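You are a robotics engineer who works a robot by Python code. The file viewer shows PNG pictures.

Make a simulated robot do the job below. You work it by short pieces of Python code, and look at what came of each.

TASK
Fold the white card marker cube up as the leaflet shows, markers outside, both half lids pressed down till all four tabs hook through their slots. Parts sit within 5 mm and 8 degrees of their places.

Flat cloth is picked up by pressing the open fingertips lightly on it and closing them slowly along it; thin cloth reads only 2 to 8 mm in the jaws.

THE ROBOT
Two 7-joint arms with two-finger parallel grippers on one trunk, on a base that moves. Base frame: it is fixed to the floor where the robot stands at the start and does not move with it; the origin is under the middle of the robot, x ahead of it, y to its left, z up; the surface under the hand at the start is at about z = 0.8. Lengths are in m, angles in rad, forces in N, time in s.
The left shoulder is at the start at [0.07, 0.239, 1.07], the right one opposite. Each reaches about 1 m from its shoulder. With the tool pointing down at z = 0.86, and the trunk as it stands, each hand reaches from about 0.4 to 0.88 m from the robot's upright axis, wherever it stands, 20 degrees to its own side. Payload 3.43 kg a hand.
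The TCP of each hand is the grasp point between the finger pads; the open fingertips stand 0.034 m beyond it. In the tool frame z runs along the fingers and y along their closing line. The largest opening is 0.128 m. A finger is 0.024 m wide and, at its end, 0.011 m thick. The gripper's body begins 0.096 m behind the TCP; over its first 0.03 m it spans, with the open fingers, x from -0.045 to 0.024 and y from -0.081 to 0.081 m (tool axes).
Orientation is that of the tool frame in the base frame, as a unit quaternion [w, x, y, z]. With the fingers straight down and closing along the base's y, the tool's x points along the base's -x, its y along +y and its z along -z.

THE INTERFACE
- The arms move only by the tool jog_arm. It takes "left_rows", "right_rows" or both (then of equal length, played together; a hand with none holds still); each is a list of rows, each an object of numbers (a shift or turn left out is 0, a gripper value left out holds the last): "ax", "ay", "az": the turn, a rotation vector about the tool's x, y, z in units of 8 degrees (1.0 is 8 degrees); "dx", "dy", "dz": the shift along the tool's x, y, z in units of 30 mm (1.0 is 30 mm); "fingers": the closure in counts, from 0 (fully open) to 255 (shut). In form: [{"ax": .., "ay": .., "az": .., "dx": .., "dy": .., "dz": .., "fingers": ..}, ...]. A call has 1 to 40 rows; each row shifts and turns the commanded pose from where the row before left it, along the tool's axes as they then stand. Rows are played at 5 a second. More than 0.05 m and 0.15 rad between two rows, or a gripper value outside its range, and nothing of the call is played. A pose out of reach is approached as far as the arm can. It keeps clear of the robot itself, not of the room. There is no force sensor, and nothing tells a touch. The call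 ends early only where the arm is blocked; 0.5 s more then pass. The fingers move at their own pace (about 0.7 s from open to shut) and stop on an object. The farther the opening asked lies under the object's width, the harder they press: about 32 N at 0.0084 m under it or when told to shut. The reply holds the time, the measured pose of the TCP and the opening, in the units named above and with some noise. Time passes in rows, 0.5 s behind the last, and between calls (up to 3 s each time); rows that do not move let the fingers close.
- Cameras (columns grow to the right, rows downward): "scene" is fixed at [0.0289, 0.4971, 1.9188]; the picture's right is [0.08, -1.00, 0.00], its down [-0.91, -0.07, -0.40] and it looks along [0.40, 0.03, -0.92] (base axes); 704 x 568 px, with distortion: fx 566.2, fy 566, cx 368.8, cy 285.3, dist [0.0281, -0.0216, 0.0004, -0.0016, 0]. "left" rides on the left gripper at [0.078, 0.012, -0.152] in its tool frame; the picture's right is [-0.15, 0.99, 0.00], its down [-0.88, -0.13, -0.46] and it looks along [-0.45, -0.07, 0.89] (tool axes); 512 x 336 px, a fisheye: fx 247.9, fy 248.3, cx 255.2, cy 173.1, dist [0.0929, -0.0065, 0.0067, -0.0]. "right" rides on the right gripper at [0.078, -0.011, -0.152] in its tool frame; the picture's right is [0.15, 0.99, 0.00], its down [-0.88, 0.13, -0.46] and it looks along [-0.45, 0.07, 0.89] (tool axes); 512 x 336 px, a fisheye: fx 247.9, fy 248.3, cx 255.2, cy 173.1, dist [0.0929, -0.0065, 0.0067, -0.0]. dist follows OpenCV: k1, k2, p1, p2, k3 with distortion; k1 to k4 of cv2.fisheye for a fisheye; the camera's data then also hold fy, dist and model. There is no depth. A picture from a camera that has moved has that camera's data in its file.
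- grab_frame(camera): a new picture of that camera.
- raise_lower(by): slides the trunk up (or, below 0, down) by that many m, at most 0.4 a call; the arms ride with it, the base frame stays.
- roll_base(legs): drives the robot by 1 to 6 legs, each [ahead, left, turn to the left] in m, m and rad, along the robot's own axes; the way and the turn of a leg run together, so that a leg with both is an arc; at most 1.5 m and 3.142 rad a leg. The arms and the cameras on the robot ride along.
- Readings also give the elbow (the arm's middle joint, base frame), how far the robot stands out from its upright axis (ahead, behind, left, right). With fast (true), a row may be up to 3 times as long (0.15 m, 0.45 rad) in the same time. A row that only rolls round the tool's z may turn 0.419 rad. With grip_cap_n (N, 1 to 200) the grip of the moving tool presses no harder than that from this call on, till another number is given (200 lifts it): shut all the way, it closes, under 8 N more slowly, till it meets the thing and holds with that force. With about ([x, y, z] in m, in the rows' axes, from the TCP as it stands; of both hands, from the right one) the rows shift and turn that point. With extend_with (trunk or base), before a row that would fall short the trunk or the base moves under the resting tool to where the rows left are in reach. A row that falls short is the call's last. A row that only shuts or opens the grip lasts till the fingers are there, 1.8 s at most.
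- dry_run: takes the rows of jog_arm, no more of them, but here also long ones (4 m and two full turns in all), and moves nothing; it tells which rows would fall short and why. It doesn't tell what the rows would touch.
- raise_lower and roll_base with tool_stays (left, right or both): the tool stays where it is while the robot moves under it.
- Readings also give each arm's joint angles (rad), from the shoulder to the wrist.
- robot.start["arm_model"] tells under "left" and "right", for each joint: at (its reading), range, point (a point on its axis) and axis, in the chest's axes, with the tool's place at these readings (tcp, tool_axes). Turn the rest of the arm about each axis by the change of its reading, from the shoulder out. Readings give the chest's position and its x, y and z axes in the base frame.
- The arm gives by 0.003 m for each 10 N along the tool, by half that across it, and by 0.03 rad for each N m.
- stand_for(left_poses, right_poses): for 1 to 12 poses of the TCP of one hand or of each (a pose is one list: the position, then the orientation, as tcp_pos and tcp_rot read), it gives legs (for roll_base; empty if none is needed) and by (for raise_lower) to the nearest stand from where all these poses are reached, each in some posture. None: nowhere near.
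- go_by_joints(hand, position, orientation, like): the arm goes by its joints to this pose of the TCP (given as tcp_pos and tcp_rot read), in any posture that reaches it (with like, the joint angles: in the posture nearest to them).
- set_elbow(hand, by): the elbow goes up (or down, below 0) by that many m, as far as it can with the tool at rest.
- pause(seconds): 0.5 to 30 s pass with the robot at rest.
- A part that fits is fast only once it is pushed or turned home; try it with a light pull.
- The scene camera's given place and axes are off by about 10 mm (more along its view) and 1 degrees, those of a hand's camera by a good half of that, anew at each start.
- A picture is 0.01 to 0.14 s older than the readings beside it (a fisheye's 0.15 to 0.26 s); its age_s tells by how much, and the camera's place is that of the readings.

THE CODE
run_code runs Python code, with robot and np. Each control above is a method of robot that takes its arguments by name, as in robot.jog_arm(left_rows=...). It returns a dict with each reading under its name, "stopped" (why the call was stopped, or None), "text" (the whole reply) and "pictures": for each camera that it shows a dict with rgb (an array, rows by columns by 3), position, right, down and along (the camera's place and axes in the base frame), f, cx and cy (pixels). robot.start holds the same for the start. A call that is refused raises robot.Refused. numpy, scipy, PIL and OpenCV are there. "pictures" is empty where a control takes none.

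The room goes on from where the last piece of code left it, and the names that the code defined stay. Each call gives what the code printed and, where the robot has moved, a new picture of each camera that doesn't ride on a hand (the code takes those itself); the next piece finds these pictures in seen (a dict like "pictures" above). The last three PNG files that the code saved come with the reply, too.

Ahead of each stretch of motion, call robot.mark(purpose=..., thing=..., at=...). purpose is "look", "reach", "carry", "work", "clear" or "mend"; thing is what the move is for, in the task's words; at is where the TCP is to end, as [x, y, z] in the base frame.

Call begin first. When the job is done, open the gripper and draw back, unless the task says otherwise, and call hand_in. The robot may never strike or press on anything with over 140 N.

Request:
begin()

```text
The code runs in /workdir/runs/start0.
time_s: 0.0
left_tcp_pos: [0.4698, 0.4973, 1.0752]
left_tcp_rot: [0.0, 0.001, 1.0, 0.0]
left_width: 0.1278
left_joint angles: [2.192, 1.267, -1.656, 1.803, 1.883, -2.014, 0.599]
left_elbow: [0.2002, 0.6389, 1.1603]
right_tcp_pos: [0.6671, 0.0198, 1.0522]
right_tcp_rot: [-0.002, 0.0, 1.0, -0.001]
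right_width: 0.128
right_joint angles: [1.819, 0.094, -1.354, 1.129, -1.443, 1.887, -2.059]
right_elbow: [0.4851, -0.2488, 1.1798]
trunk travel left (down, up): [-0.55, 0.39]
robot x, y, heading: [-0.0021, 0.0007, 0.005]
stands out: [0.721, 0.299, 0.714, 0.326]
chest position: [0.0041, 0.0013, 1.0695]
chest axes: [[1.0, 0.0, -0.0039], [0.0, 1.0, -0.002], [0.0039, 0.002, 1.0]]
at 0 s; pictures: scene
```

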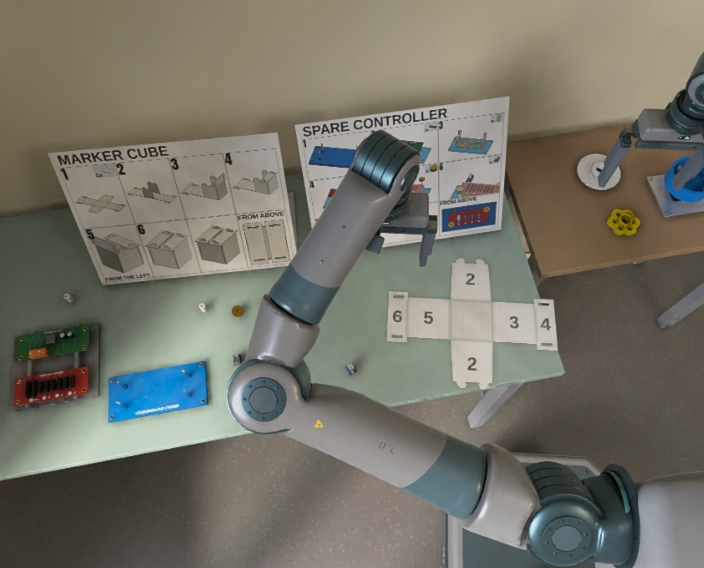

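```python
from PIL import Image
import cv2, json
print(robot.start.keys())
for k,v in robot.start.items():
    if k not in ('pictures','text'): print(k, v)
print(robot.start['text'])
S=robot.start['pictures']['scene']
print({k:v for k,v in S.items() if k!='rgb'})
def save(a,name,crop=None,s=1):
    im=Image.fromarray(a)
    if crop: im=im.crop(crop)
    if s!=1: im=im.resize((int(im.width*s),int(im.height*s)),Image.LANCZOS)
    im.save(name)
save(S['rgb'],'leaf.png',(40,120,310,295),5)
L=robot.grab_frame(camera='left'); R=robot.grab_frame(camera='right')
print(L['text']); print(L.keys())
save(L['pictures']['left']['rgb'],'L.png',s=2)
save(R['pictures']['right']['rgb'],'R.png',s=2)
```

```text
dict_keys(['stopped', 'text', 'time_s', 'left_tcp_pos', 'left_tcp_rot', 'left_width', 'left_joint angles', 'left_elbow', 'right_tcp_pos', 'right_tcp_rot', 'right_width', 'right_joint angles', 'right_elbow', 'trunk travel left (down, up)', 'robot x, y, heading', 'stands out', 'chest position', 'chest axes', 'pictures', 'arm_model'])
stopped None
time_s 0.0
left_tcp_pos [0.4698, 0.4973, 1.0752]
left_tcp_rot [0.0, 0.001, 1.0, 0.0]
left_width 0.1278
left_joint angles [2.192, 1.267, -1.656, 1.803, 1.883, -2.014, 0.599]
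left_elbow [0.2002, 0.6389, 1.1603]
right_tcp_pos [0.6671, 0.0198, 1.0522]
right_tcp_rot [-0.002, 0.0, 1.0, -0.001]
right_width 0.128
right_joint angles [1.819, 0.094, -1.354, 1.129, -1.443, 1.887, -2.059]
right_elbow [0.4851, -0.2488, 1.1798]
trunk travel left (down, up) [-0.55, 0.39]
robot x, y, heading [-0.0021, 0.0007, 0.005]
stands out [0.721, 0.299, 0.714, 0.326]
chest position [0.0041, 0.0013, 1.0695]
chest axes [[1.0, 0.0, -0.0039], [0.0, 1.0, -0.002], [0.0039, 0.002, 1.0]]
arm_model {'left': {'at': [2.19196, 1.26763, -1.65667, 1.80327, 1.88304, -2.01394, 0.5983], 'range': [[-1.15192, 2.96706], [-0.40143, 2.56563], [-2.56563, 2.56563], [0.03491, 2.51327], [-2.86234, 2.86234], [-2.00713, 2.00713], [-3.00197, 3.00197]], 'point': [[0.0658, 0.1611, 0.001], [0.0658, 0.2373, 0.0011], [0.0969, 0.3599, 0.0238], [0.1963, 0.6362, 0.0926], [0.2902, 0.6094, 0.1485], [0.4604, 0.4926, 0.2475], [0.4608, 0.4928, 0.1925]], 'axis': [[0.0, -1.0, -0.002], [-0.5851, -0.0017, 0.8109], [-0.242, -0.9541, -0.1766], [0.5166, 0.0273, -0.8558], [-0.7435, 0.5101, -0.4325], [-0.5628, -0.8265, -0.0073], [-0.0076, -0.0036, 1.0]], 'slides': [False, False, False, False, False, False, False], 'tcp': [0.4622, 0.4935, 0.0115], 'tool_axes': [[-1.0, -0.0005, -0.0076], [-0.0005, 1.0, 0.0036], [0.0076, 0.0036, -1.0]]}, 'right': {'at': [1.81863, 0.09372, -1.3542, 1.1287, -1.44409, 1.88722, -2.05931], 'range': [[-1.15192, 2.96706], [-0.40143, 2.56563], [-2.56563, 2.56563], [0.03491, 2.51327], [-2.86234, 2.86234], [-2.00713, 2.00713], [-3.00197, 3.00197]], 'point': [[0.0658, -0.1655, 0.0003], [0.0658, -0.2416, 0.0001], [0.1897, -0.2537, 0.032], [0.48, -0.2502, 0.1139], [0.5558, -0.1763, 0.1521], [0.6575, 0.0155, 0.2245], [0.6578, 0.0157, 0.1695]], 'axis': [[0.0, -1.0, -0.002], [0.2492, 0.002, -0.9685], [0.9642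, -0.0941, 0.2479], [-0.2628, -0.2158, 0.9404], [0.4442, 0.8382, 0.3165], [-0.8829, 0.4696, -0.0047], [0.0068, 0.0028, -1.0]], 'slides': [False, False, False, False, False, False, False], 'tcp': [0.6591, 0.0162, -0.0115], 'tool_axes': [[-1.0, 0.0004, -0.0068], [0.0004, 1.0, 0.0028], [0.0068, 0.0028, -1.0]]}}
time_s: 0.0
left_tcp_pos: [0.4698, 0.4973, 1.0752]
left_tcp_rot: [0.0, 0.001, 1.0, 0.0]
left_width: 0.1278
left_joint angles: [2.192, 1.267, -1.656, 1.803, 1.883, -2.014, 0.599]
left_elbow: [0.2002, 0.6389, 1.1603]
right_tcp_pos: [0.6671, 0.0198, 1.0522]
right_tcp_rot: [-0.002, 0.0, 1.0, -0.001]
right_width: 0.128
right_joint angles: [1.819, 0.094, -1.354, 1.129, -1.443, 1.887, -2.059]
right_elbow: [0.4851, -0.2488, 1.1798]
trunk travel left (down, up): [-0.55, 0.39]
robot x, y, heading: [-0.0021, 0.0007, 0.005]
stands out: [0.721, 0.299, 0.714, 0.326]
chest position: [0.0041, 0.0013, 1.0695]
chest axes: [[1.0, 0.0, -0.0039], [0.0, 1.0, -0.002], [0.0039, 0.002, 1.0]]
{'position': array([0.0289, 0.4971, 1.9188]), 'right': array([ 0.0753, -0.9972,  0.    ]), 'down': array([-0.9131, -0.069 , -0.4018]), 'along': array([ 0.4006,  0.0303, -0.9157]), 'f': 566.2, 'cx': 368.8, 'cy': 285.3, 'fy': 566.0, 'dist': array([ 0.0281, -0.0216,  0.0004, -0.0016,  0.    ]), 'model': 'radial', 'age_s': 0.096}
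taken
dict_keys(['stopped', 'text', 'taken', 'pictures'])
at 0 s; pictures: leaf.png, L.png, R.png
```

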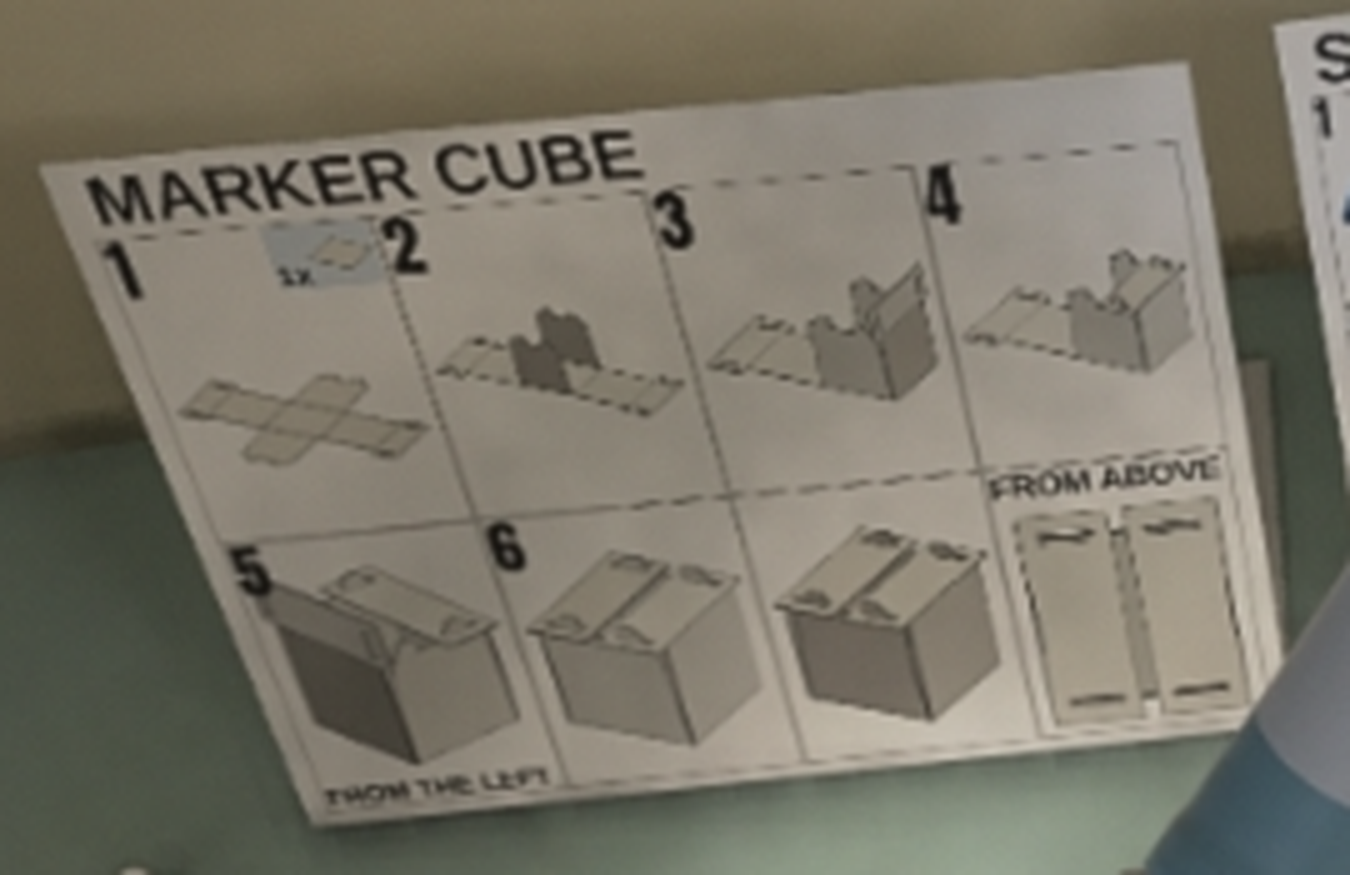

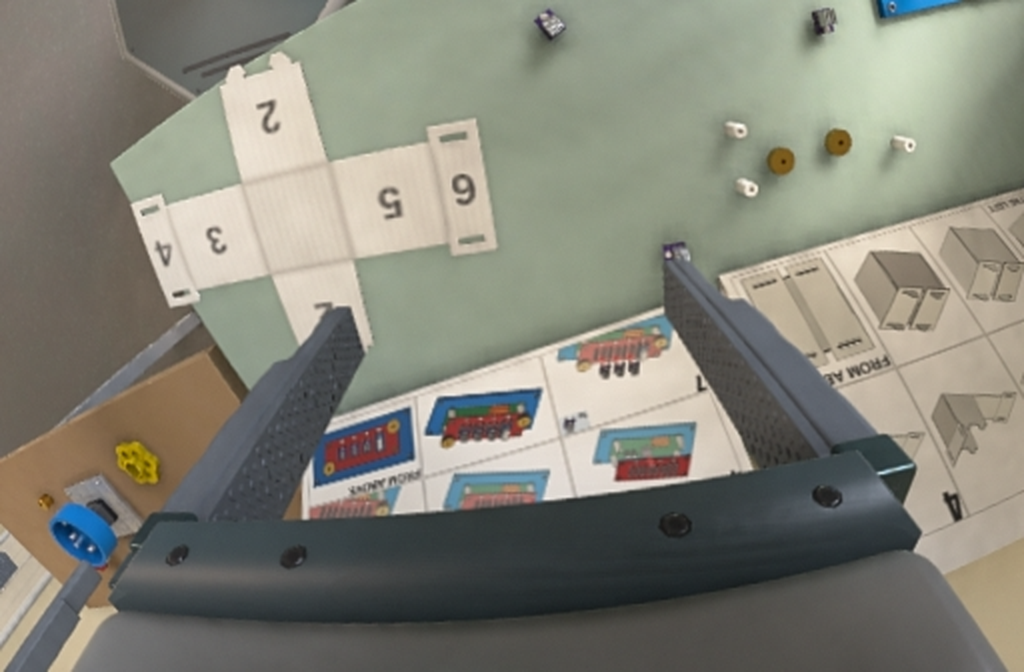

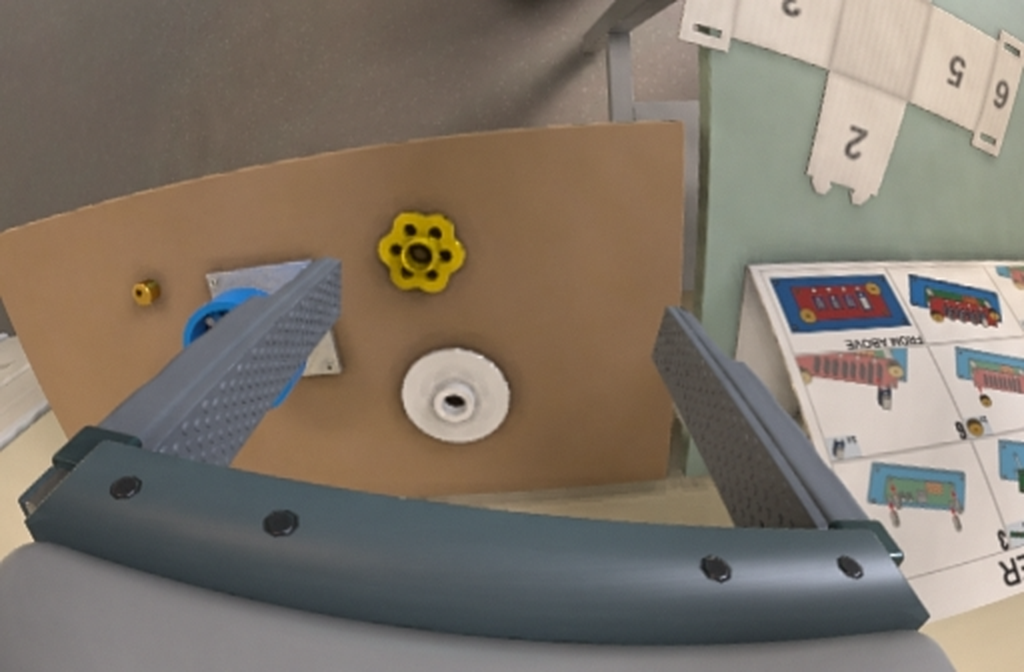

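```python
def grab(cam,n=1):
    acc=[];P=None
    for i in range(n):
        P=robot.grab_frame(camera=cam)['pictures'][cam]
        acc.append(P['rgb'].astype(float))
    P=dict(P); P['rgb']=np.clip(np.mean(acc,0),0,255).astype(np.uint8)
    return P
S0=grab('scene',8); L0=grab('left',8); R0=grab('right',8)
for P in (S0,L0,R0): print({k:v for k,v in P.items() if k!='rgb'})
save(S0['rgb'],'a.png',(375,245,575,400),6)
save(L0['rgb'],'b.png',(50,15,260,185),6)
save(np.ascontiguousarray(L0['rgb'][::-1,::-1]),'c.png',(0,60,170,250),6)
```

```text
{'position': array([0.0289, 0.4971, 1.9188]), 'right': array([ 0.0753, -0.9972,  0.    ]), 'down': array([-0.9131, -0.069 , -0.4018]), 'along': array([ 0.4006,  0.0303, -0.9157]), 'f': 566.2, 'cx': 368.8, 'cy': 285.3, 'fy': 566.0, 'dist': array([ 0.0281, -0.0216,  0.0004, -0.0016,  0.    ]), 'model': 'radial', 'age_s': 0.096}
{'position': array([0.3928, 0.508 , 1.2253]), 'right': array([ 0.146 ,  0.9893, -0.0016]), 'down': array([ 0.88  , -0.1292,  0.4571]), 'along': array([ 0.452 , -0.0682, -0.8894]), 'f': 247.9, 'cx': 255.2, 'cy': 173.1, 'fy': 248.3, 'dist': array([ 0.0929, -0.0065,  0.0067, -0.    ]), 'model': 'fisheye', 'age_s': 0.172}
{'position': array([0.5906, 0.0097, 1.2031]), 'right': array([-0.1465,  0.9892, -0.0022]), 'down': array([0.8803, 0.1314, 0.4559]), 'along': array([ 0.4512,  0.0649, -0.89  ]), 'f': 247.9, 'cx': 255.2, 'cy': 173.1, 'fy': 248.3, 'dist': array([ 0.0929, -0.0065,  0.0067, -0.    ]), 'model': 'fisheye', 'age_s': 0.182}
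at 0 s; pictures: a.png, b.png, c.png
```

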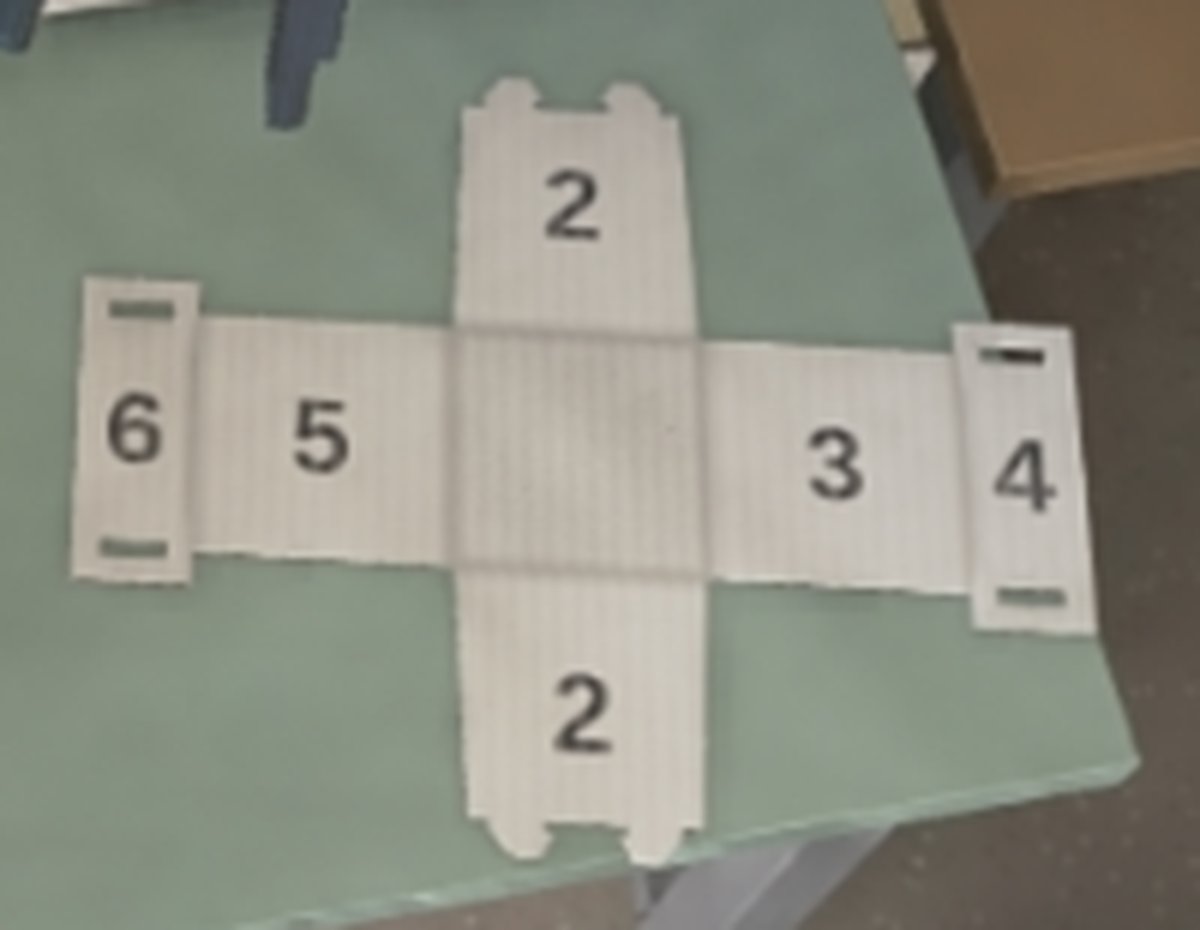

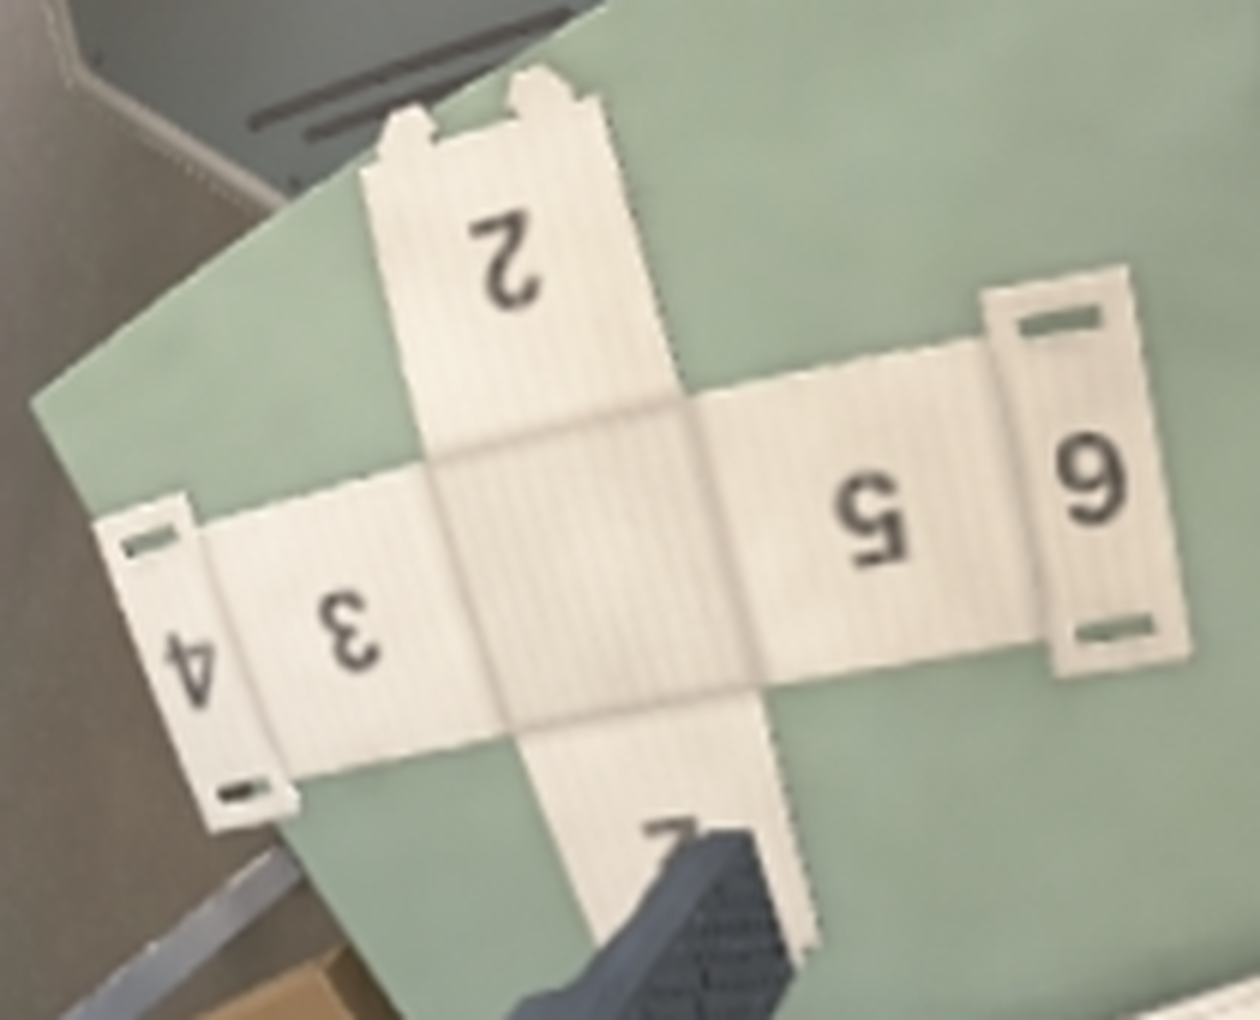

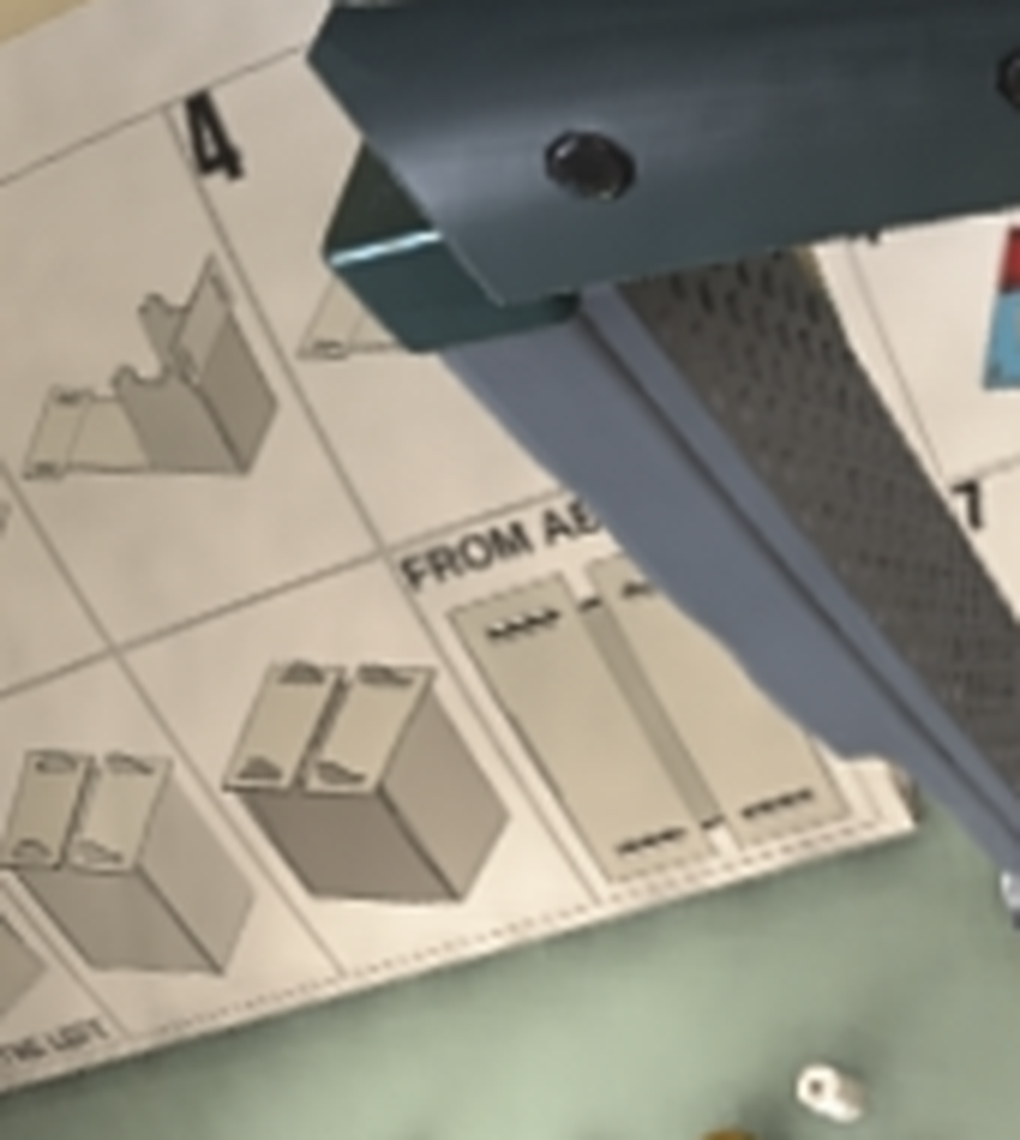

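```python
from scipy.spatial.transform import Rotation as Rot
from scipy.optimize import least_squares
np.set_printoptions(precision=4,suppress=True,linewidth=160)
def Kmat(P): return np.array([[P['f'],0,P['cx']],[0,P['fy'],P['cy']],[0,0,1.]])
def Rc(P):
    R=np.array([P['right'],P['down'],P['along']]).T
    u,s,vt=np.linalg.svd(R); return u@vt
def ray(P,uv):
    uv=np.array(uv,float).reshape(-1,1,2)
    if P['model']=='fisheye': n=cv2.fisheye.undistortPoints(uv,Kmat(P),np.array(P['dist'],float))
    else: n=cv2.undistortPoints(uv,Kmat(P),np.array(P['dist'],float))
    n=n.reshape(-1,2); d=np.c_[n,np.ones(len(n))]@Rc(P).T
    return d/np.linalg.norm(d,axis=1,keepdims=True)
def proj(P,X):
    X=np.array(X,float).reshape(-1,3); c=(X-P['position'])@Rc(P)
    if P['model']=='fisheye':
        r=np.hypot(c[:,0],c[:,1]); th=np.arctan2(r,c[:,2]); k=P['dist']
        td=th*(1+k[0]*th**2+k[1]*th**4+k[2]*th**6+k[3]*th**8); s=td/np.maximum(r,1e-9)
        return np.c_[P['f']*c[:,0]*s+P['cx'],P['fy']*c[:,1]*s+P['cy']]
    return cv2.projectPoints(c.reshape(-1,1,3),np.zeros(3),np.zeros(3),Kmat(P),np.array(P['dist'],float))[0].reshape(-1,2)
def onz(P,uv,z):
    d=ray(P,uv); return P['position']+d*((z-P['position'][2])/d[:,2])[:,None]
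def tri(obs):
    A=np.zeros((3,3));b=np.zeros(3)
    for P,uv in obs:
        d=ray(P,uv)[0]; M=np.eye(3)-np.outer(d,d); w=1/np.linalg.norm(P['position']-[.5,.3,.8])*P['f']; M=M*w*w
        A+=M;b+=M@P['position']
    X=np.linalg.solve(A,b)
    return X,[float(np.linalg.norm(proj(P,X)[0]-uv)) for P,uv in obs]
def un(p,crop,s): return np.array([crop[0]+(p[0]+.5)/s-.5,crop[1]+(p[1]+.5)/s-.5])
save(R0['rgb'],'a.png',(325,0,512,125),7)
save(R0['rgb'],'b.png',(325,0,400,50),14)
```

```text
at 0 s; pictures: a.png, b.png
```

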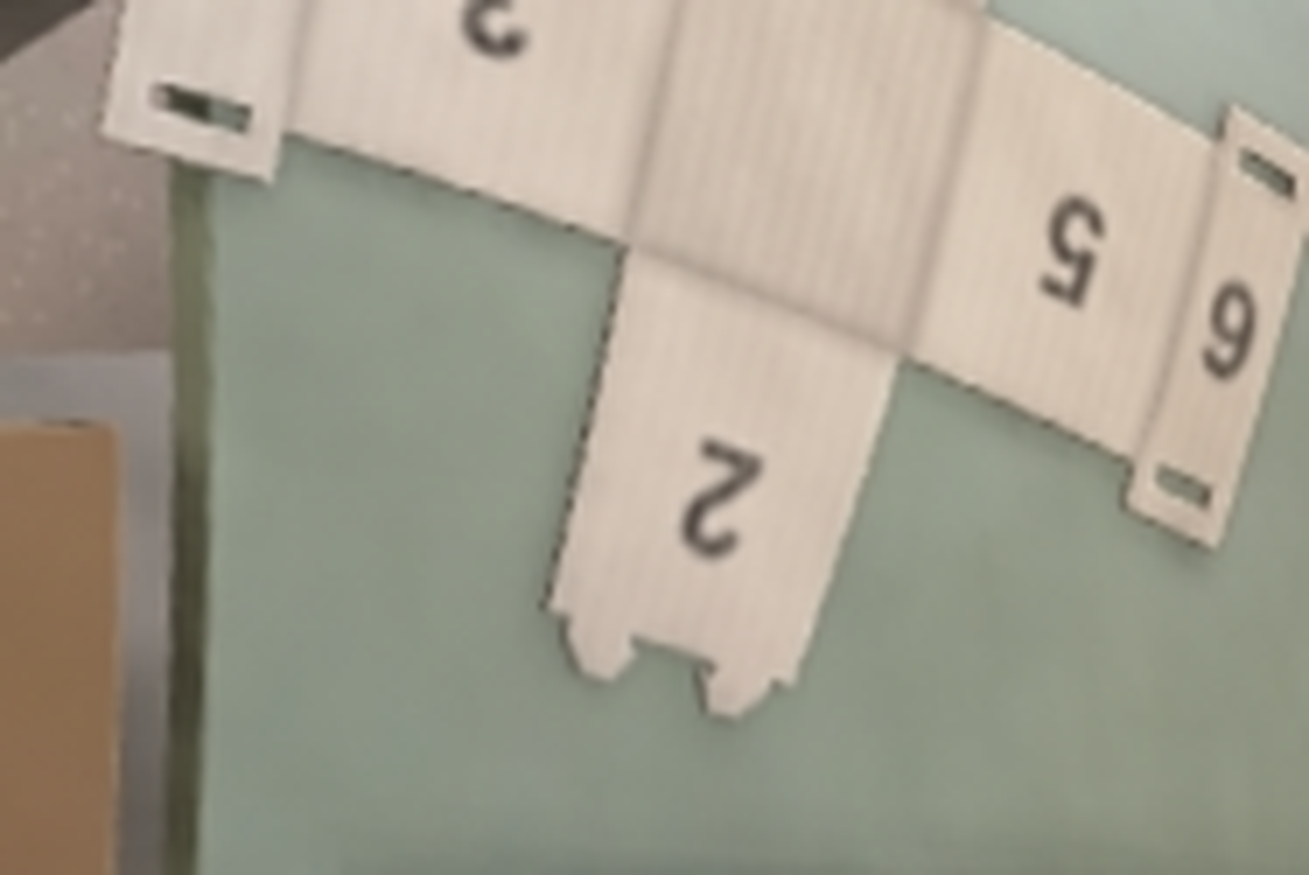

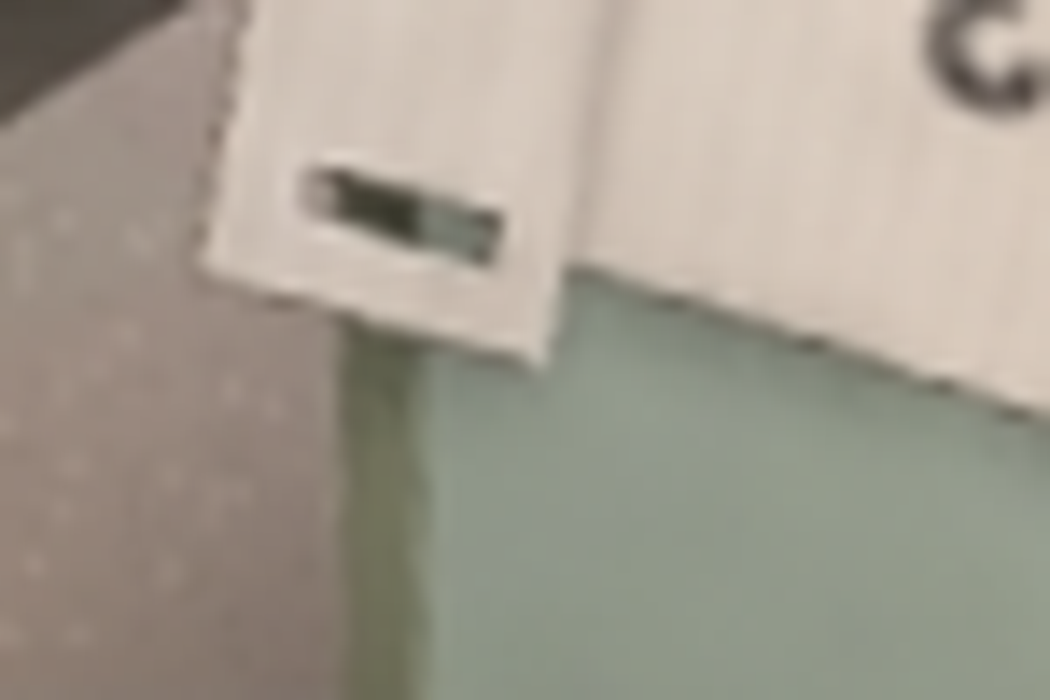

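```python
sc={'bFL':(453,329),'bFR':(700,342),'bNR':(708,578),'bNL':(452,566),'fTL':(463,108),'fTR':(678,116),'nTL':(470,817),'nTR':(703,829),
'6FO':(85,277),'6FI':(200,284),'6NO':(71,578),'6NI':(190,584),'5F':(197,316),'5N':(192,552),'4FI':(952,324),'4FO':(1072,327),'4NO':(1097,634),'4NI':(974,628),'3F':(955,353),'3N':(971,595),
's6F':(141,309),'s6N':(133,548),'s4F':(1011,355),'s4N':(1031,597),'tc':(1140,762)}
lc={'bNR':(428,463),'bNL':(688,398),'bFL':(765,686),'bFR':(513,733),'nTR':(360,172),'nTL':(600,95),'6NI':(980,291),'6NO':(1127,264),'6FO':(1192,655),'6FI':(1057,678),'5N':(987,335),'5F':(1049,640),
'4NI':(185,492),'4NO':(93,521),'4FO':(212,833),'4FI':(300,810),'3N':(198,526),'3F':(290,780),'s6N':(1060,322),'s6F':(1115,630),'s4N':(150,542),'s4F':(244,791),'fTL':(820,945),'tc':(30,402)}
rc={'bFR':(628,246),'bFL':(903,355),'bNL':(988,12),'fTR':(548,606),'fTL':(797,686),'4FO':(103,134),'4FI':(271,183),'3F':(285,133),'s4F':(201,108),'6NI':(1232,103),'6FI':(1124,503),'6FO':(1217,549),'5F':(1133,462),'5N':(1220,143),'s6N':(1268,173),'s6F':(1184,487)}
sc={k:un(v,(375,245),6) for k,v in sc.items()};lc={k:un(v,(50,15),6) for k,v in lc.items()};rc={k:un(v,(325,0),7) for k,v in rc.items()}
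X0={}
for k in sc:
    obs=[(P,d[k]) for P,d in ((S0,sc),(L0,lc),(R0,rc)) if k in d]
    X,e=tri(obs); X0[k]=X; print(k,X,np.round(e,1))
def adj(P,p):
    Q=dict(P); R=Rc(P); R2=R@Rot.from_rotvec(p[3:6]).as_matrix()
    Q['position']=P['position']+R@p[:3]; Q['right'],Q['down'],Q['along']=R2.T; return Q
keys=list(sc)
def res(x):
    r=[]
    Xs=x[18:].reshape(-1,3)
    for i,(P,d,sp,sr) in enumerate(((S0,sc,.008,.012),(L0,lc,.004,.007),(R0,rc,.004,.007))):
        p=x[6*i:6*i+6]; Q=adj(P,p)
        idx=[j for j,k in enumerate(keys) if k in d]
        r+=list(((proj(Q,Xs[idx])-np.array([d[keys[j]] for j in idx]))/.35).ravel())
        r+=list(p[:3]/sp)+list(p[3:]/sr)
    return np.array(r)
o=least_squares(res,np.r_[np.zeros(18),np.array([X0[k] for k in keys]).ravel()])
print(o.cost,o.x[:18].reshape(3,6))
X1=dict(zip(keys,o.x[18:].reshape(-1,3)))
for k in keys: print(k,X1[k])
```

```text
bFL [0.5004 0.3522 0.798 ] [2.9 2.7 1.1]
bFR [0.5008 0.2642 0.798 ] [3.1 2.6 1.4]
bNR [0.4086 0.2714 0.8173] [1.2 1.1]
bNL [0.4108 0.3515 0.8001] [2.9 2.5 0.8]
fTL [0.5889 0.3484 0.7993] [3.7 3.4 1.9]
fTR [0.5933 0.2747 0.7874] [1.  1.1]
nTL [0.3222 0.3479 0.809 ] [1.9 1.9]
nTR [0.3234 0.2722 0.812 ] [1.6 1.5]
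6FO [0.5117 0.4838 0.7993] [3.2 3.6 1.7]
6FI [0.512  0.4425 0.7988] [3.2 3.3 1.2]
6NO [0.3965 0.4823 0.8021] [3.  3.1]
6NI [0.3983 0.4415 0.8   ] [2.9 3.2 0.9]
5F [0.5003 0.4425 0.7975] [3.4 3.5 1.2]
5N [0.4102 0.4411 0.7995] [3.  3.2 0.8]
4FI [0.5132 0.1728 0.7966] [4.  2.5 2.1]
4FO [0.514  0.1317 0.798 ] [3.8 1.8 2.3]
4NO [0.3978 0.142  0.8148] [0.1 0.1]
4NI [0.3974 0.1827 0.8157] [0.6 0.6]
3F [0.5018 0.1732 0.7972] [3.7 2.2 2. ]
3N [0.4087 0.1835 0.816 ] [0.5 0.4]
s6F [0.5004 0.4627 0.7996] [3.4 3.6 1.4]
s6N [0.4103 0.4618 0.7997] [2.9 3.2 1. ]
s4F [0.5021 0.1529 0.7975] [4.1 2.2 2.3]
s4N [0.4091 0.1636 0.8167] [0.4 0.3]
tc [0.3555 0.1292 0.8114] [0.1 0.1]
11.495938204033507 [[ 0.0041  0.0009 -0.0016  0.0047  0.0091  0.0145]
 [ 0.0006  0.0024 -0.0026 -0.0027 -0.0038 -0.0041]
 [ 0.0007 -0.0022  0.003   0.0018  0.0003 -0.0036]]
bFL [0.5017 0.3445 0.8014]
bFR [0.5019 0.2566 0.802 ]
bNR [0.4132 0.2561 0.802 ]
bNL [0.4124 0.3442 0.8024]
fTL [0.5894 0.3403 0.8039]
fTR [0.5899 0.2614 0.8025]
nTL [0.324  0.3386 0.8025]
nTR [0.3248 0.2605 0.8035]
6FO [0.5129 0.4758 0.8029]
6FI [0.5133 0.4346 0.8023]
6NO [0.3994 0.4755 0.8045]
6NI [0.4001 0.4342 0.8022]
5F [0.5017 0.4346 0.8009]
5N [0.412  0.4338 0.8019]
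4FI [0.5139 0.1657 0.8014]
4FO [0.5143 0.125  0.8034]
4NO [0.4008 0.1242 0.8029]
4NI [0.4007 0.1658 0.803 ]
3F [0.5026 0.1661 0.8019]
3N [0.4125 0.1661 0.8026]
s6F [0.5018 0.4548 0.803 ]
s6N [0.4121 0.4544 0.8022]
s4F [0.5027 0.146  0.8023]
s4N [0.4127 0.1459 0.8038]
tc [0.3569 0.1129 0.8017]
at 0 s; pictures: none, as the robot has not moved
```

```python
mS,mL,mR=o.x[:18].reshape(3,6)
S0a,L0a,R0a=adj(S0,mS),adj(L0,mL),adj(R0,mR)
def topview(P,x0,x1,y0,y1,z,res=0.0005):
    xs=np.arange(x1,x0,-res); ys=np.arange(y1,y0,-res)
    XX,YY=np.meshgrid(xs,ys,indexing='ij')
    uv=proj(P,np.c_[XX.ravel(),YY.ravel(),np.full(XX.size,z)]).astype(np.float32).reshape(len(xs),len(ys),2)
    return cv2.remap(P['rgb'],uv[...,0],uv[...,1],cv2.INTER_CUBIC)
def grid(im,x1,y1,res,step):
    im=im.copy()
    for x in np.arange(np.floor(x1/step)*step,x1-im.shape[0]*res,-step):
        r=int(round((x1-x)/res)); cv2.line(im,(0,r),(12,r),(255,0,0),1); cv2.putText(im,'%.2f'%x,(14,r+4),0,.4,(255,0,0),1)
    for y in np.arange(np.floor(y1/step)*step,y1-im.shape[1]*res,-step):
        c=int(round((y1-y)/res)); cv2.line(im,(c,0),(c,12),(255,0,0),1); cv2.putText(im,'%.2f'%y,(c-14,24),0,.4,(255,0,0),1)
    return im
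save(grid(topview(S0a,0.2,0.95,-0.15,0.85,0.802,0.0008),0.95,0.85,0.0008,.05),'a.png')
save(topview(R0a,0.49,0.62,0.24,0.36,0.802,0.00015),'b.png')
im=np.hstack([R0['rgb'][115:215,100:200],R0['rgb'][135:235,310:410]])
save(im,'c.png',s=7)
```

```text
at 0 s; pictures: a.png, b.png, c.png
```

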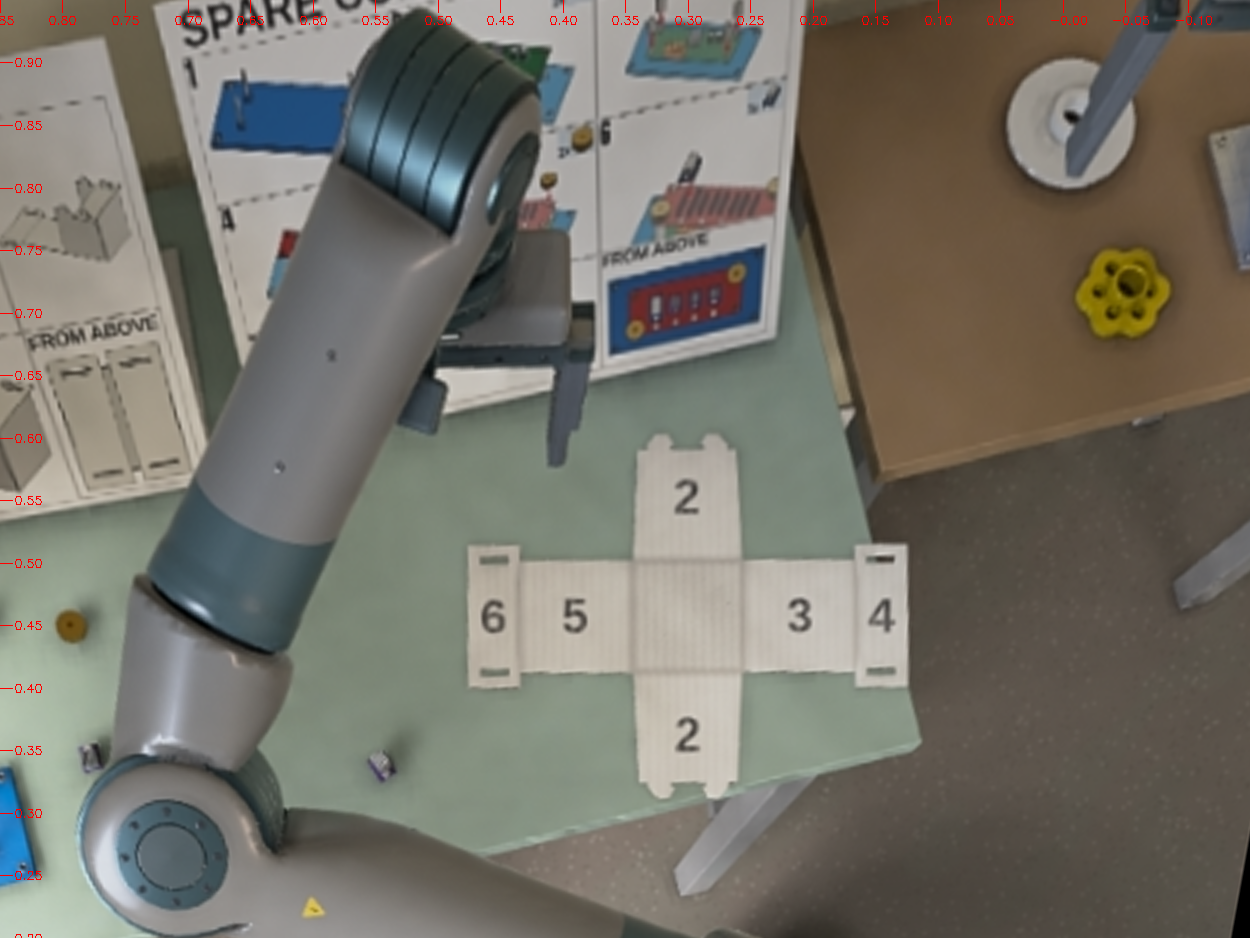

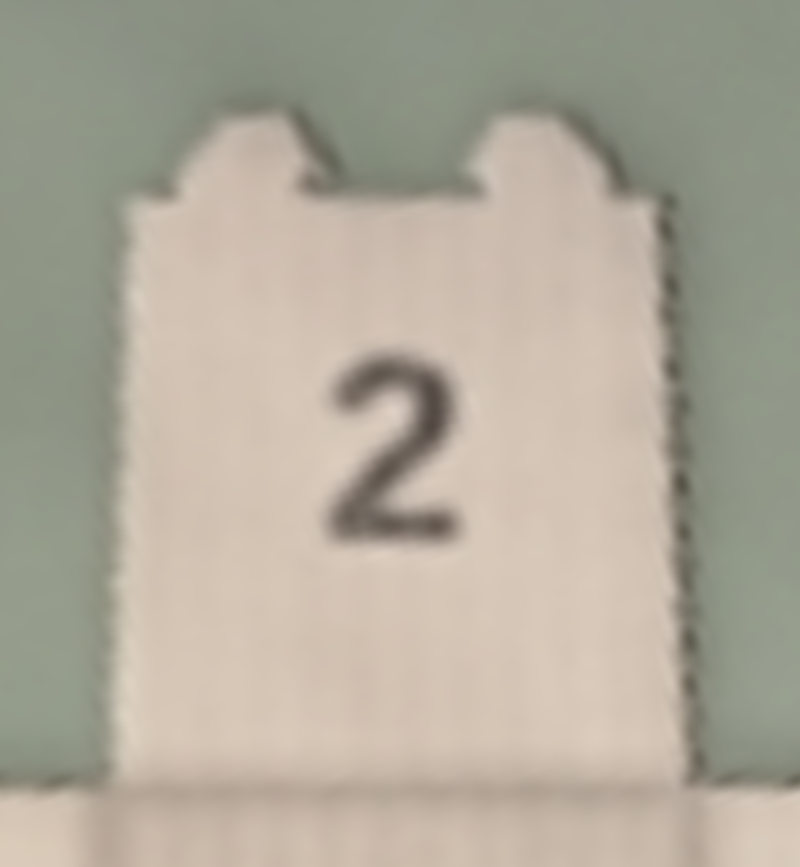

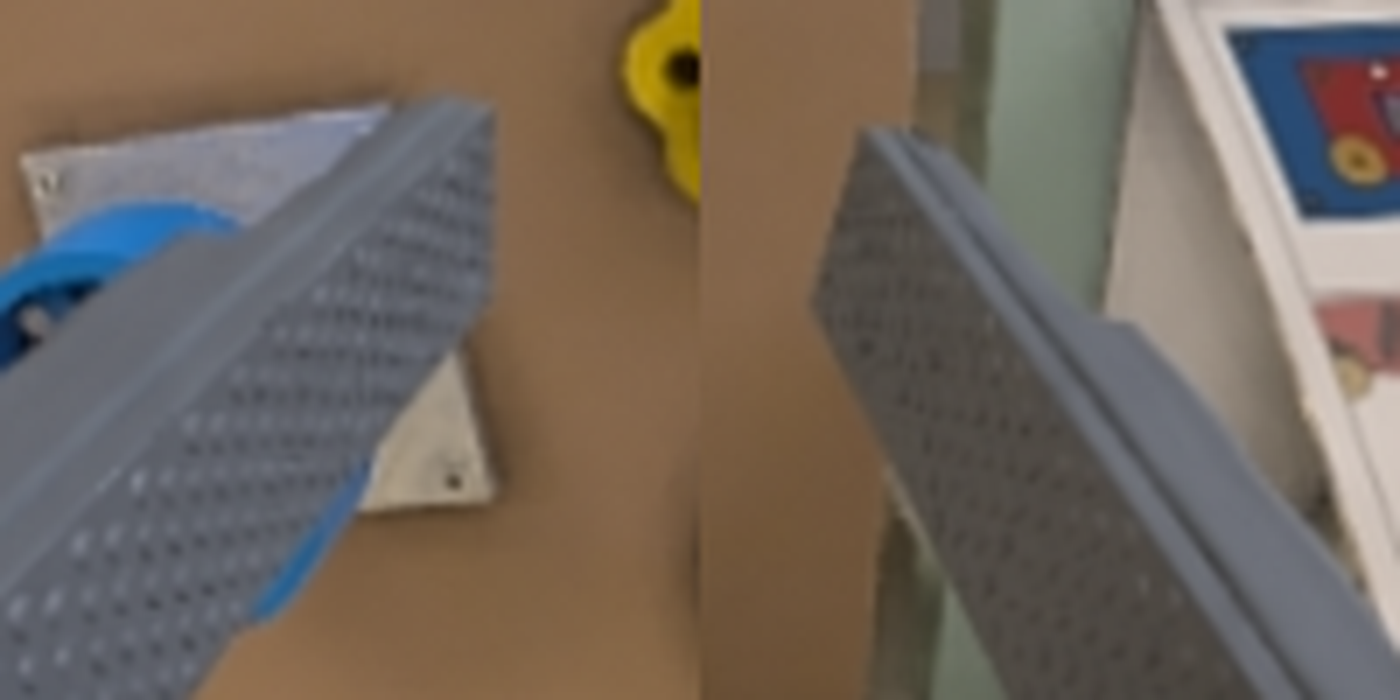

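```python
from scipy.spatial.transform import Slerp
from scipy.interpolate import CubicSpline, PchipInterpolator
def q2R(q): return Rot.from_quat([q[1],q[2],q[3],q[0]]).as_matrix()
def R2q(R):
    q=Rot.from_matrix(R).as_quat(); return [float(q[3]),float(q[0]),float(q[1]),float(q[2])]
def axes(x,z):
    x=np.array(x,float);z=np.array(z,float);z/=np.linalg.norm(z);x-=z*(x@z);x/=np.linalg.norm(x)
    return np.array([x,np.cross(z,x),z]).T
D=np.deg2rad
def RL(b): b=D(b); return axes([0,-np.cos(b),np.sin(b)],[0,-np.sin(b),-np.cos(b)])   # left hand leaning to +y
def RRy(b): b=D(b); return axes([0,np.cos(b),np.sin(b)],[0,np.sin(b),-np.cos(b)])   # right hand leaning to -y
def RRx(b): b=D(b); return axes([-np.cos(b),0,np.sin(b)],[-np.sin(b),0,-np.cos(b)]) # leaning to +x, closing along y
cmd={h:[np.array(robot.start[h+'_tcp_pos']),q2R(robot.start[h+'_tcp_rot'])] for h in('left','right')}
def cnt(w): return float(np.clip(255*(1-w/0.128),0,255))
def rows_of(h,poses,start=None):
    p,R=start if start else cmd[h]; rows=[]
    for P in poses:
        d=R.T@(P[0]-p)/0.03; a=Rot.from_matrix(R.T@P[1]).as_rotvec()/D(8)
        r=dict(dx=d[0],dy=d[1],dz=d[2],ax=a[0],ay=a[1],az=a[2])
        if len(P)>2 and P[2] is not None: r['fingers']=P[2]
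        rows.append({k:float(v) for k,v in r.items()}); p,R=P[0],P[1]
    return rows
def ease(n):
    t=np.arange(1,n+1)/n; return 0.35*t+0.65*(t*t*(3-2*t))
def path(start,vias,n,f=None):
    pts=[start]+list(vias); P=np.array([v[0] for v in pts]); Rs=Rot.from_matrix([v[1] for v in pts])
    seg=[max(np.linalg.norm(P[i+1]-P[i]),0.3*(Rs[i].inv()*Rs[i+1]).magnitude(),1e-6) for i in range(len(P)-1)]
    s=np.r_[0,np.cumsum(seg)]; s/=s[-1]; t=np.clip(ease(n),0,1)
    pp=PchipInterpolator(s,P)(t); rr=Slerp(s,Rs)(t).as_matrix()
    return [(pp[i],rr[i],f) for i in range(n)]
log=[]; last=robot.start
def show(r):
    for h in('left','right'):
        p=np.array(r[h+'_tcp_pos']); R=q2R(r[h+'_tcp_rot'])
        print(h,p,'err mm',np.round((p-cmd[h][0])*1000,1),'rot err deg',np.round(np.rad2deg(Rot.from_matrix(R@cmd[h][1].T).as_rotvec()),2),'w',r[h+'_width'],'j',r[h+'_joint angles'],'elb',r[h+'_elbow'])
    print('t',r['time_s'],'stopped',r['stopped'],'chest',r['chest position'])
def go(left=None,right=None,dry=False,**kw):
    global last
    a={}
    if left is not None: a['left_rows']=rows_of('left',left)
    if right is not None: a['right_rows']=rows_of('right',right)
    if dry:
        r=robot.dry_run(**a); print(r['text']); return r
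    r=robot.jog_arm(**a,**kw); last=r
    for h,P in(('left',left),('right',right)):
        if P is not None: cmd[h]=[P[-1][0].copy(),P[-1][1].copy()]
    log.append({k:v for k,v in r.items() if k!='pictures'}); show(r)
    if r['stopped']: print(r['text'])
    return r
TIP=0.034
def tcp_from(pt,R,local): return np.array(pt,float)-R@np.array(local,float)
C=np.array([0.4573,0.3003,0.802])
bL=42
Lhold=tcp_from([C[0],C[1]+0.088,0.802],RL(bL),[-0.012,0,TIP]); print(Lhold)
Lhov=Lhold+[0,0.0,0.04]
Rhov=np.array([0.342,0.2995,0.80+TIP+0.06])
pl=path(cmd['left'],[(Lhov,RL(bL))],18,cnt(0.05)); pr=path(cmd['right'],[(np.array([0.47,0.17,1.0]),RRx(0)),(Rhov,RRx(0))],18,cnt(0.11))
r=go(pl,pr,dry=True); print(r.keys())
```

```text
[0.4573 0.4021 0.8353]
right hand would fall short: row 17, 18 (row 17: joint 2 at its end (1 is at the shoulder); short by 0.01 m and 0.0 rad; no clear posture reaches the last pose from here; it does with the base 0.071 m ahead and 0.071 to the left; it does with the tool turned by [0.192, 0.192, 0.0] rad about the base axes; with extend_with the robot looks for a place from which the rows are in reach)
dict_keys(['stopped', 'text', 'right hand would fall short', 'pictures'])
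at 0 s; pictures: scene
```

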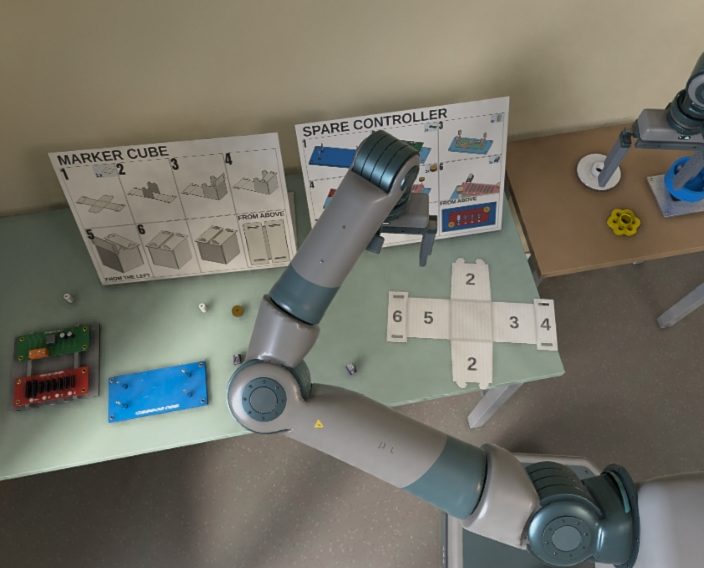

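```python
AM=robot.start['arm_model']
def fk(h,q,full=False):
    m=AM[h]; R=np.eye(3); t=np.zeros(3); pts=[]; axs=[]
    for i in range(7):
        p=np.array(m['point'][i]); a=np.array(m['axis'][i]); a=a/np.linalg.norm(a)
        pts.append(R@p+t); axs.append(R@a)
        Ri=cv2.Rodrigues(a*(q[i]-m['at'][i]))[0]
        t=t+R@(p-Ri@p); R=R@Ri
    P=R@np.array(m['tcp'])+t; RR=R@np.array(m['tool_axes']).T
    return (P,RR,np.array(pts),np.array(axs)) if full else (P,RR)
def ik(h,p,R,q0,chest,yaw=0,it=60,center=0.05):
    Rz=Rot.from_euler('z',yaw).as_matrix(); p=Rz.T@(p-chest); R=Rz.T@R
    rg=np.array(AM[h]['range']); mid=rg.mean(1); half=(rg[:,1]-rg[:,0])/2; q=np.array(q0,float)
    for k in range(it):
        P,RR,pts,axs=fk(h,q,True)
        e=np.r_[p-P,0.3*cv2.Rodrigues(R@RR.T)[0].ravel()]
        J=np.vstack([np.cross(axs,P-pts).T,0.3*axs.T])
        Ji=J.T@np.linalg.inv(J@J.T+1e-4*np.eye(6))
        g=-((q-mid)/half)**7/half*(center*10 if k<it-6 else 0)
        dq=Ji@e+(np.eye(7)-Ji@J)@g
        dq*=min(1,0.3/np.abs(dq).max()) if np.abs(dq).max()>0 else 1
        q=np.clip(q+dq,rg[:,0],rg[:,1])
    return q,np.linalg.norm(e),np.min(np.minimum(q-rg[:,0],rg[:,1]-q)),Rz@pts[3]+chest
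Rkeys=[(np.array([0.342,0.3,0.834]),RRx(0)),(np.array([0.45,0.3,0.89]),RRx(35)),(np.array([0.572,0.3,0.834]),RRx(0)),(np.array([0.465,0.3,0.89]),RRx(-35)),
 (np.array([0.48,0.10,0.81]),RRy(55)),(np.array([0.457,0.22,0.93]),RRy(50)),(np.array([0.457,0.26,0.92]),RRy(30)),(np.array([0.457,0.27,0.83]),RRy(40))]
Lkeys=[(Lhold,RL(42)),(np.array([0.457,0.31,0.835]),RL(35)),(np.array([0.457,0.51,0.835]),RL(50)),(np.array([0.457,0.38,0.93]),RL(50)),(np.array([0.457,0.34,0.92]),RL(25))]
for st in [(0,0.15,0),(0,0.3,0),(-0.1,0.2,0),(-0.1,0.3,0),(-0.15,0.3,0),(-0.05,0.3,0),(0,0.15,0.3),(0,0,0.55)]:
  for dz in (0,0.1):
    chest=np.array([st[0]+.005,st[1],1.07+dz]); out=[]
    for h,ks in(('right',Rkeys),('left',Lkeys)):
        q=AM[h]['at']; s=''
        for p,R in ks:
            q,e,mg,el=ik(h,p,R,q,chest,st[2]); s+=' %.2f%s'%(mg,'!' if e>0.002 else '')
        out.append(s)
    print(st,dz,'R',out[0],'| L',out[1])
```

```text
(0, 0.15, 0) 0 R  0.26 0.31 0.32 0.22 0.36 0.30 0.45 0.41 | L  0.36 0.25 0.53 0.35 0.26
(0, 0.15, 0) 0.1 R  0.26 0.31 0.32 0.20 0.49 0.33 0.44 0.49 | L  0.44 0.32 0.60 0.38 0.24
(0, 0.3, 0) 0 R  0.16 0.49 0.64 0.13 0.44 0.23 0.27 0.26 | L  0.25 0.00! 0.35 0.22 0.04
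(0, 0.3, 0) 0.1 R  0.20 0.53 0.66 0.16 0.57 0.26 0.26 0.34 | L  0.32 0.17 0.45 0.26 0.00!
(-0.1, 0.2, 0) 0 R  0.44 0.28 0.35 0.41 0.70 0.58 0.68 0.65 | L  0.62 0.42 0.65 0.61 0.35
(-0.1, 0.2, 0) 0.1 R  0.44 0.31 0.34 0.39 0.82 0.60 0.68 0.73 | L  0.70 0.48 0.73 0.63 0.34
(-0.1, 0.3, 0) 0 R  0.41 0.33 0.58 0.38 0.77 0.55 0.59 0.58 | L  0.54 0.23 0.66 0.51 0.24
(-0.1, 0.3, 0) 0.1 R  0.44 0.39 0.57 0.40 0.89 0.58 0.58 0.65 | L  0.62 0.26 0.75 0.56 0.15
(-0.15, 0.3, 0) 0 R  0.55 0.22 0.50 0.51 0.95 0.73 0.76 0.76 | L  0.65 0.38 0.75 0.58 0.33
(-0.15, 0.3, 0) 0.1 R  0.59 0.29 0.49 0.54 1.03 0.76 0.76 0.83 | L  0.74 0.41 0.84 0.66 0.29
(-0.05, 0.3, 0) 0 R  0.28 0.41 0.62 0.25 0.60 0.39 0.42 0.41 | L  0.40 0.04 0.50 0.39 0.15
(-0.05, 0.3, 0) 0.1 R  0.32 0.46 0.62 0.28 0.72 0.42 0.42 0.49 | L  0.48 0.18 0.59 0.41 0.02
(0, 0.15, 0.3) 0 R  0.32 0.56 0.63 0.30 0.16 0.07 0.21 0.18 | L  0.57 0.47 0.68 0.56 0.41
(0, 0.15, 0.3) 0.1 R  0.35 0.60 0.66 0.33 0.30 0.10 0.21 0.27 | L  0.65 0.51 0.76 0.59 0.38
(0, 0, 0.55) 0 R  0.49 0.57 0.61 0.41 0.05 0.09 0.33 0.27 | L  0.60 0.72 0.35 0.50 0.63
(0, 0, 0.55) 0.1 R  0.49 0.61 0.65 0.39 0.20 0.13 0.32 0.36 | L  0.67 0.77 0.39 0.56 0.69
at 0 s; pictures: none, as the robot has not moved
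```

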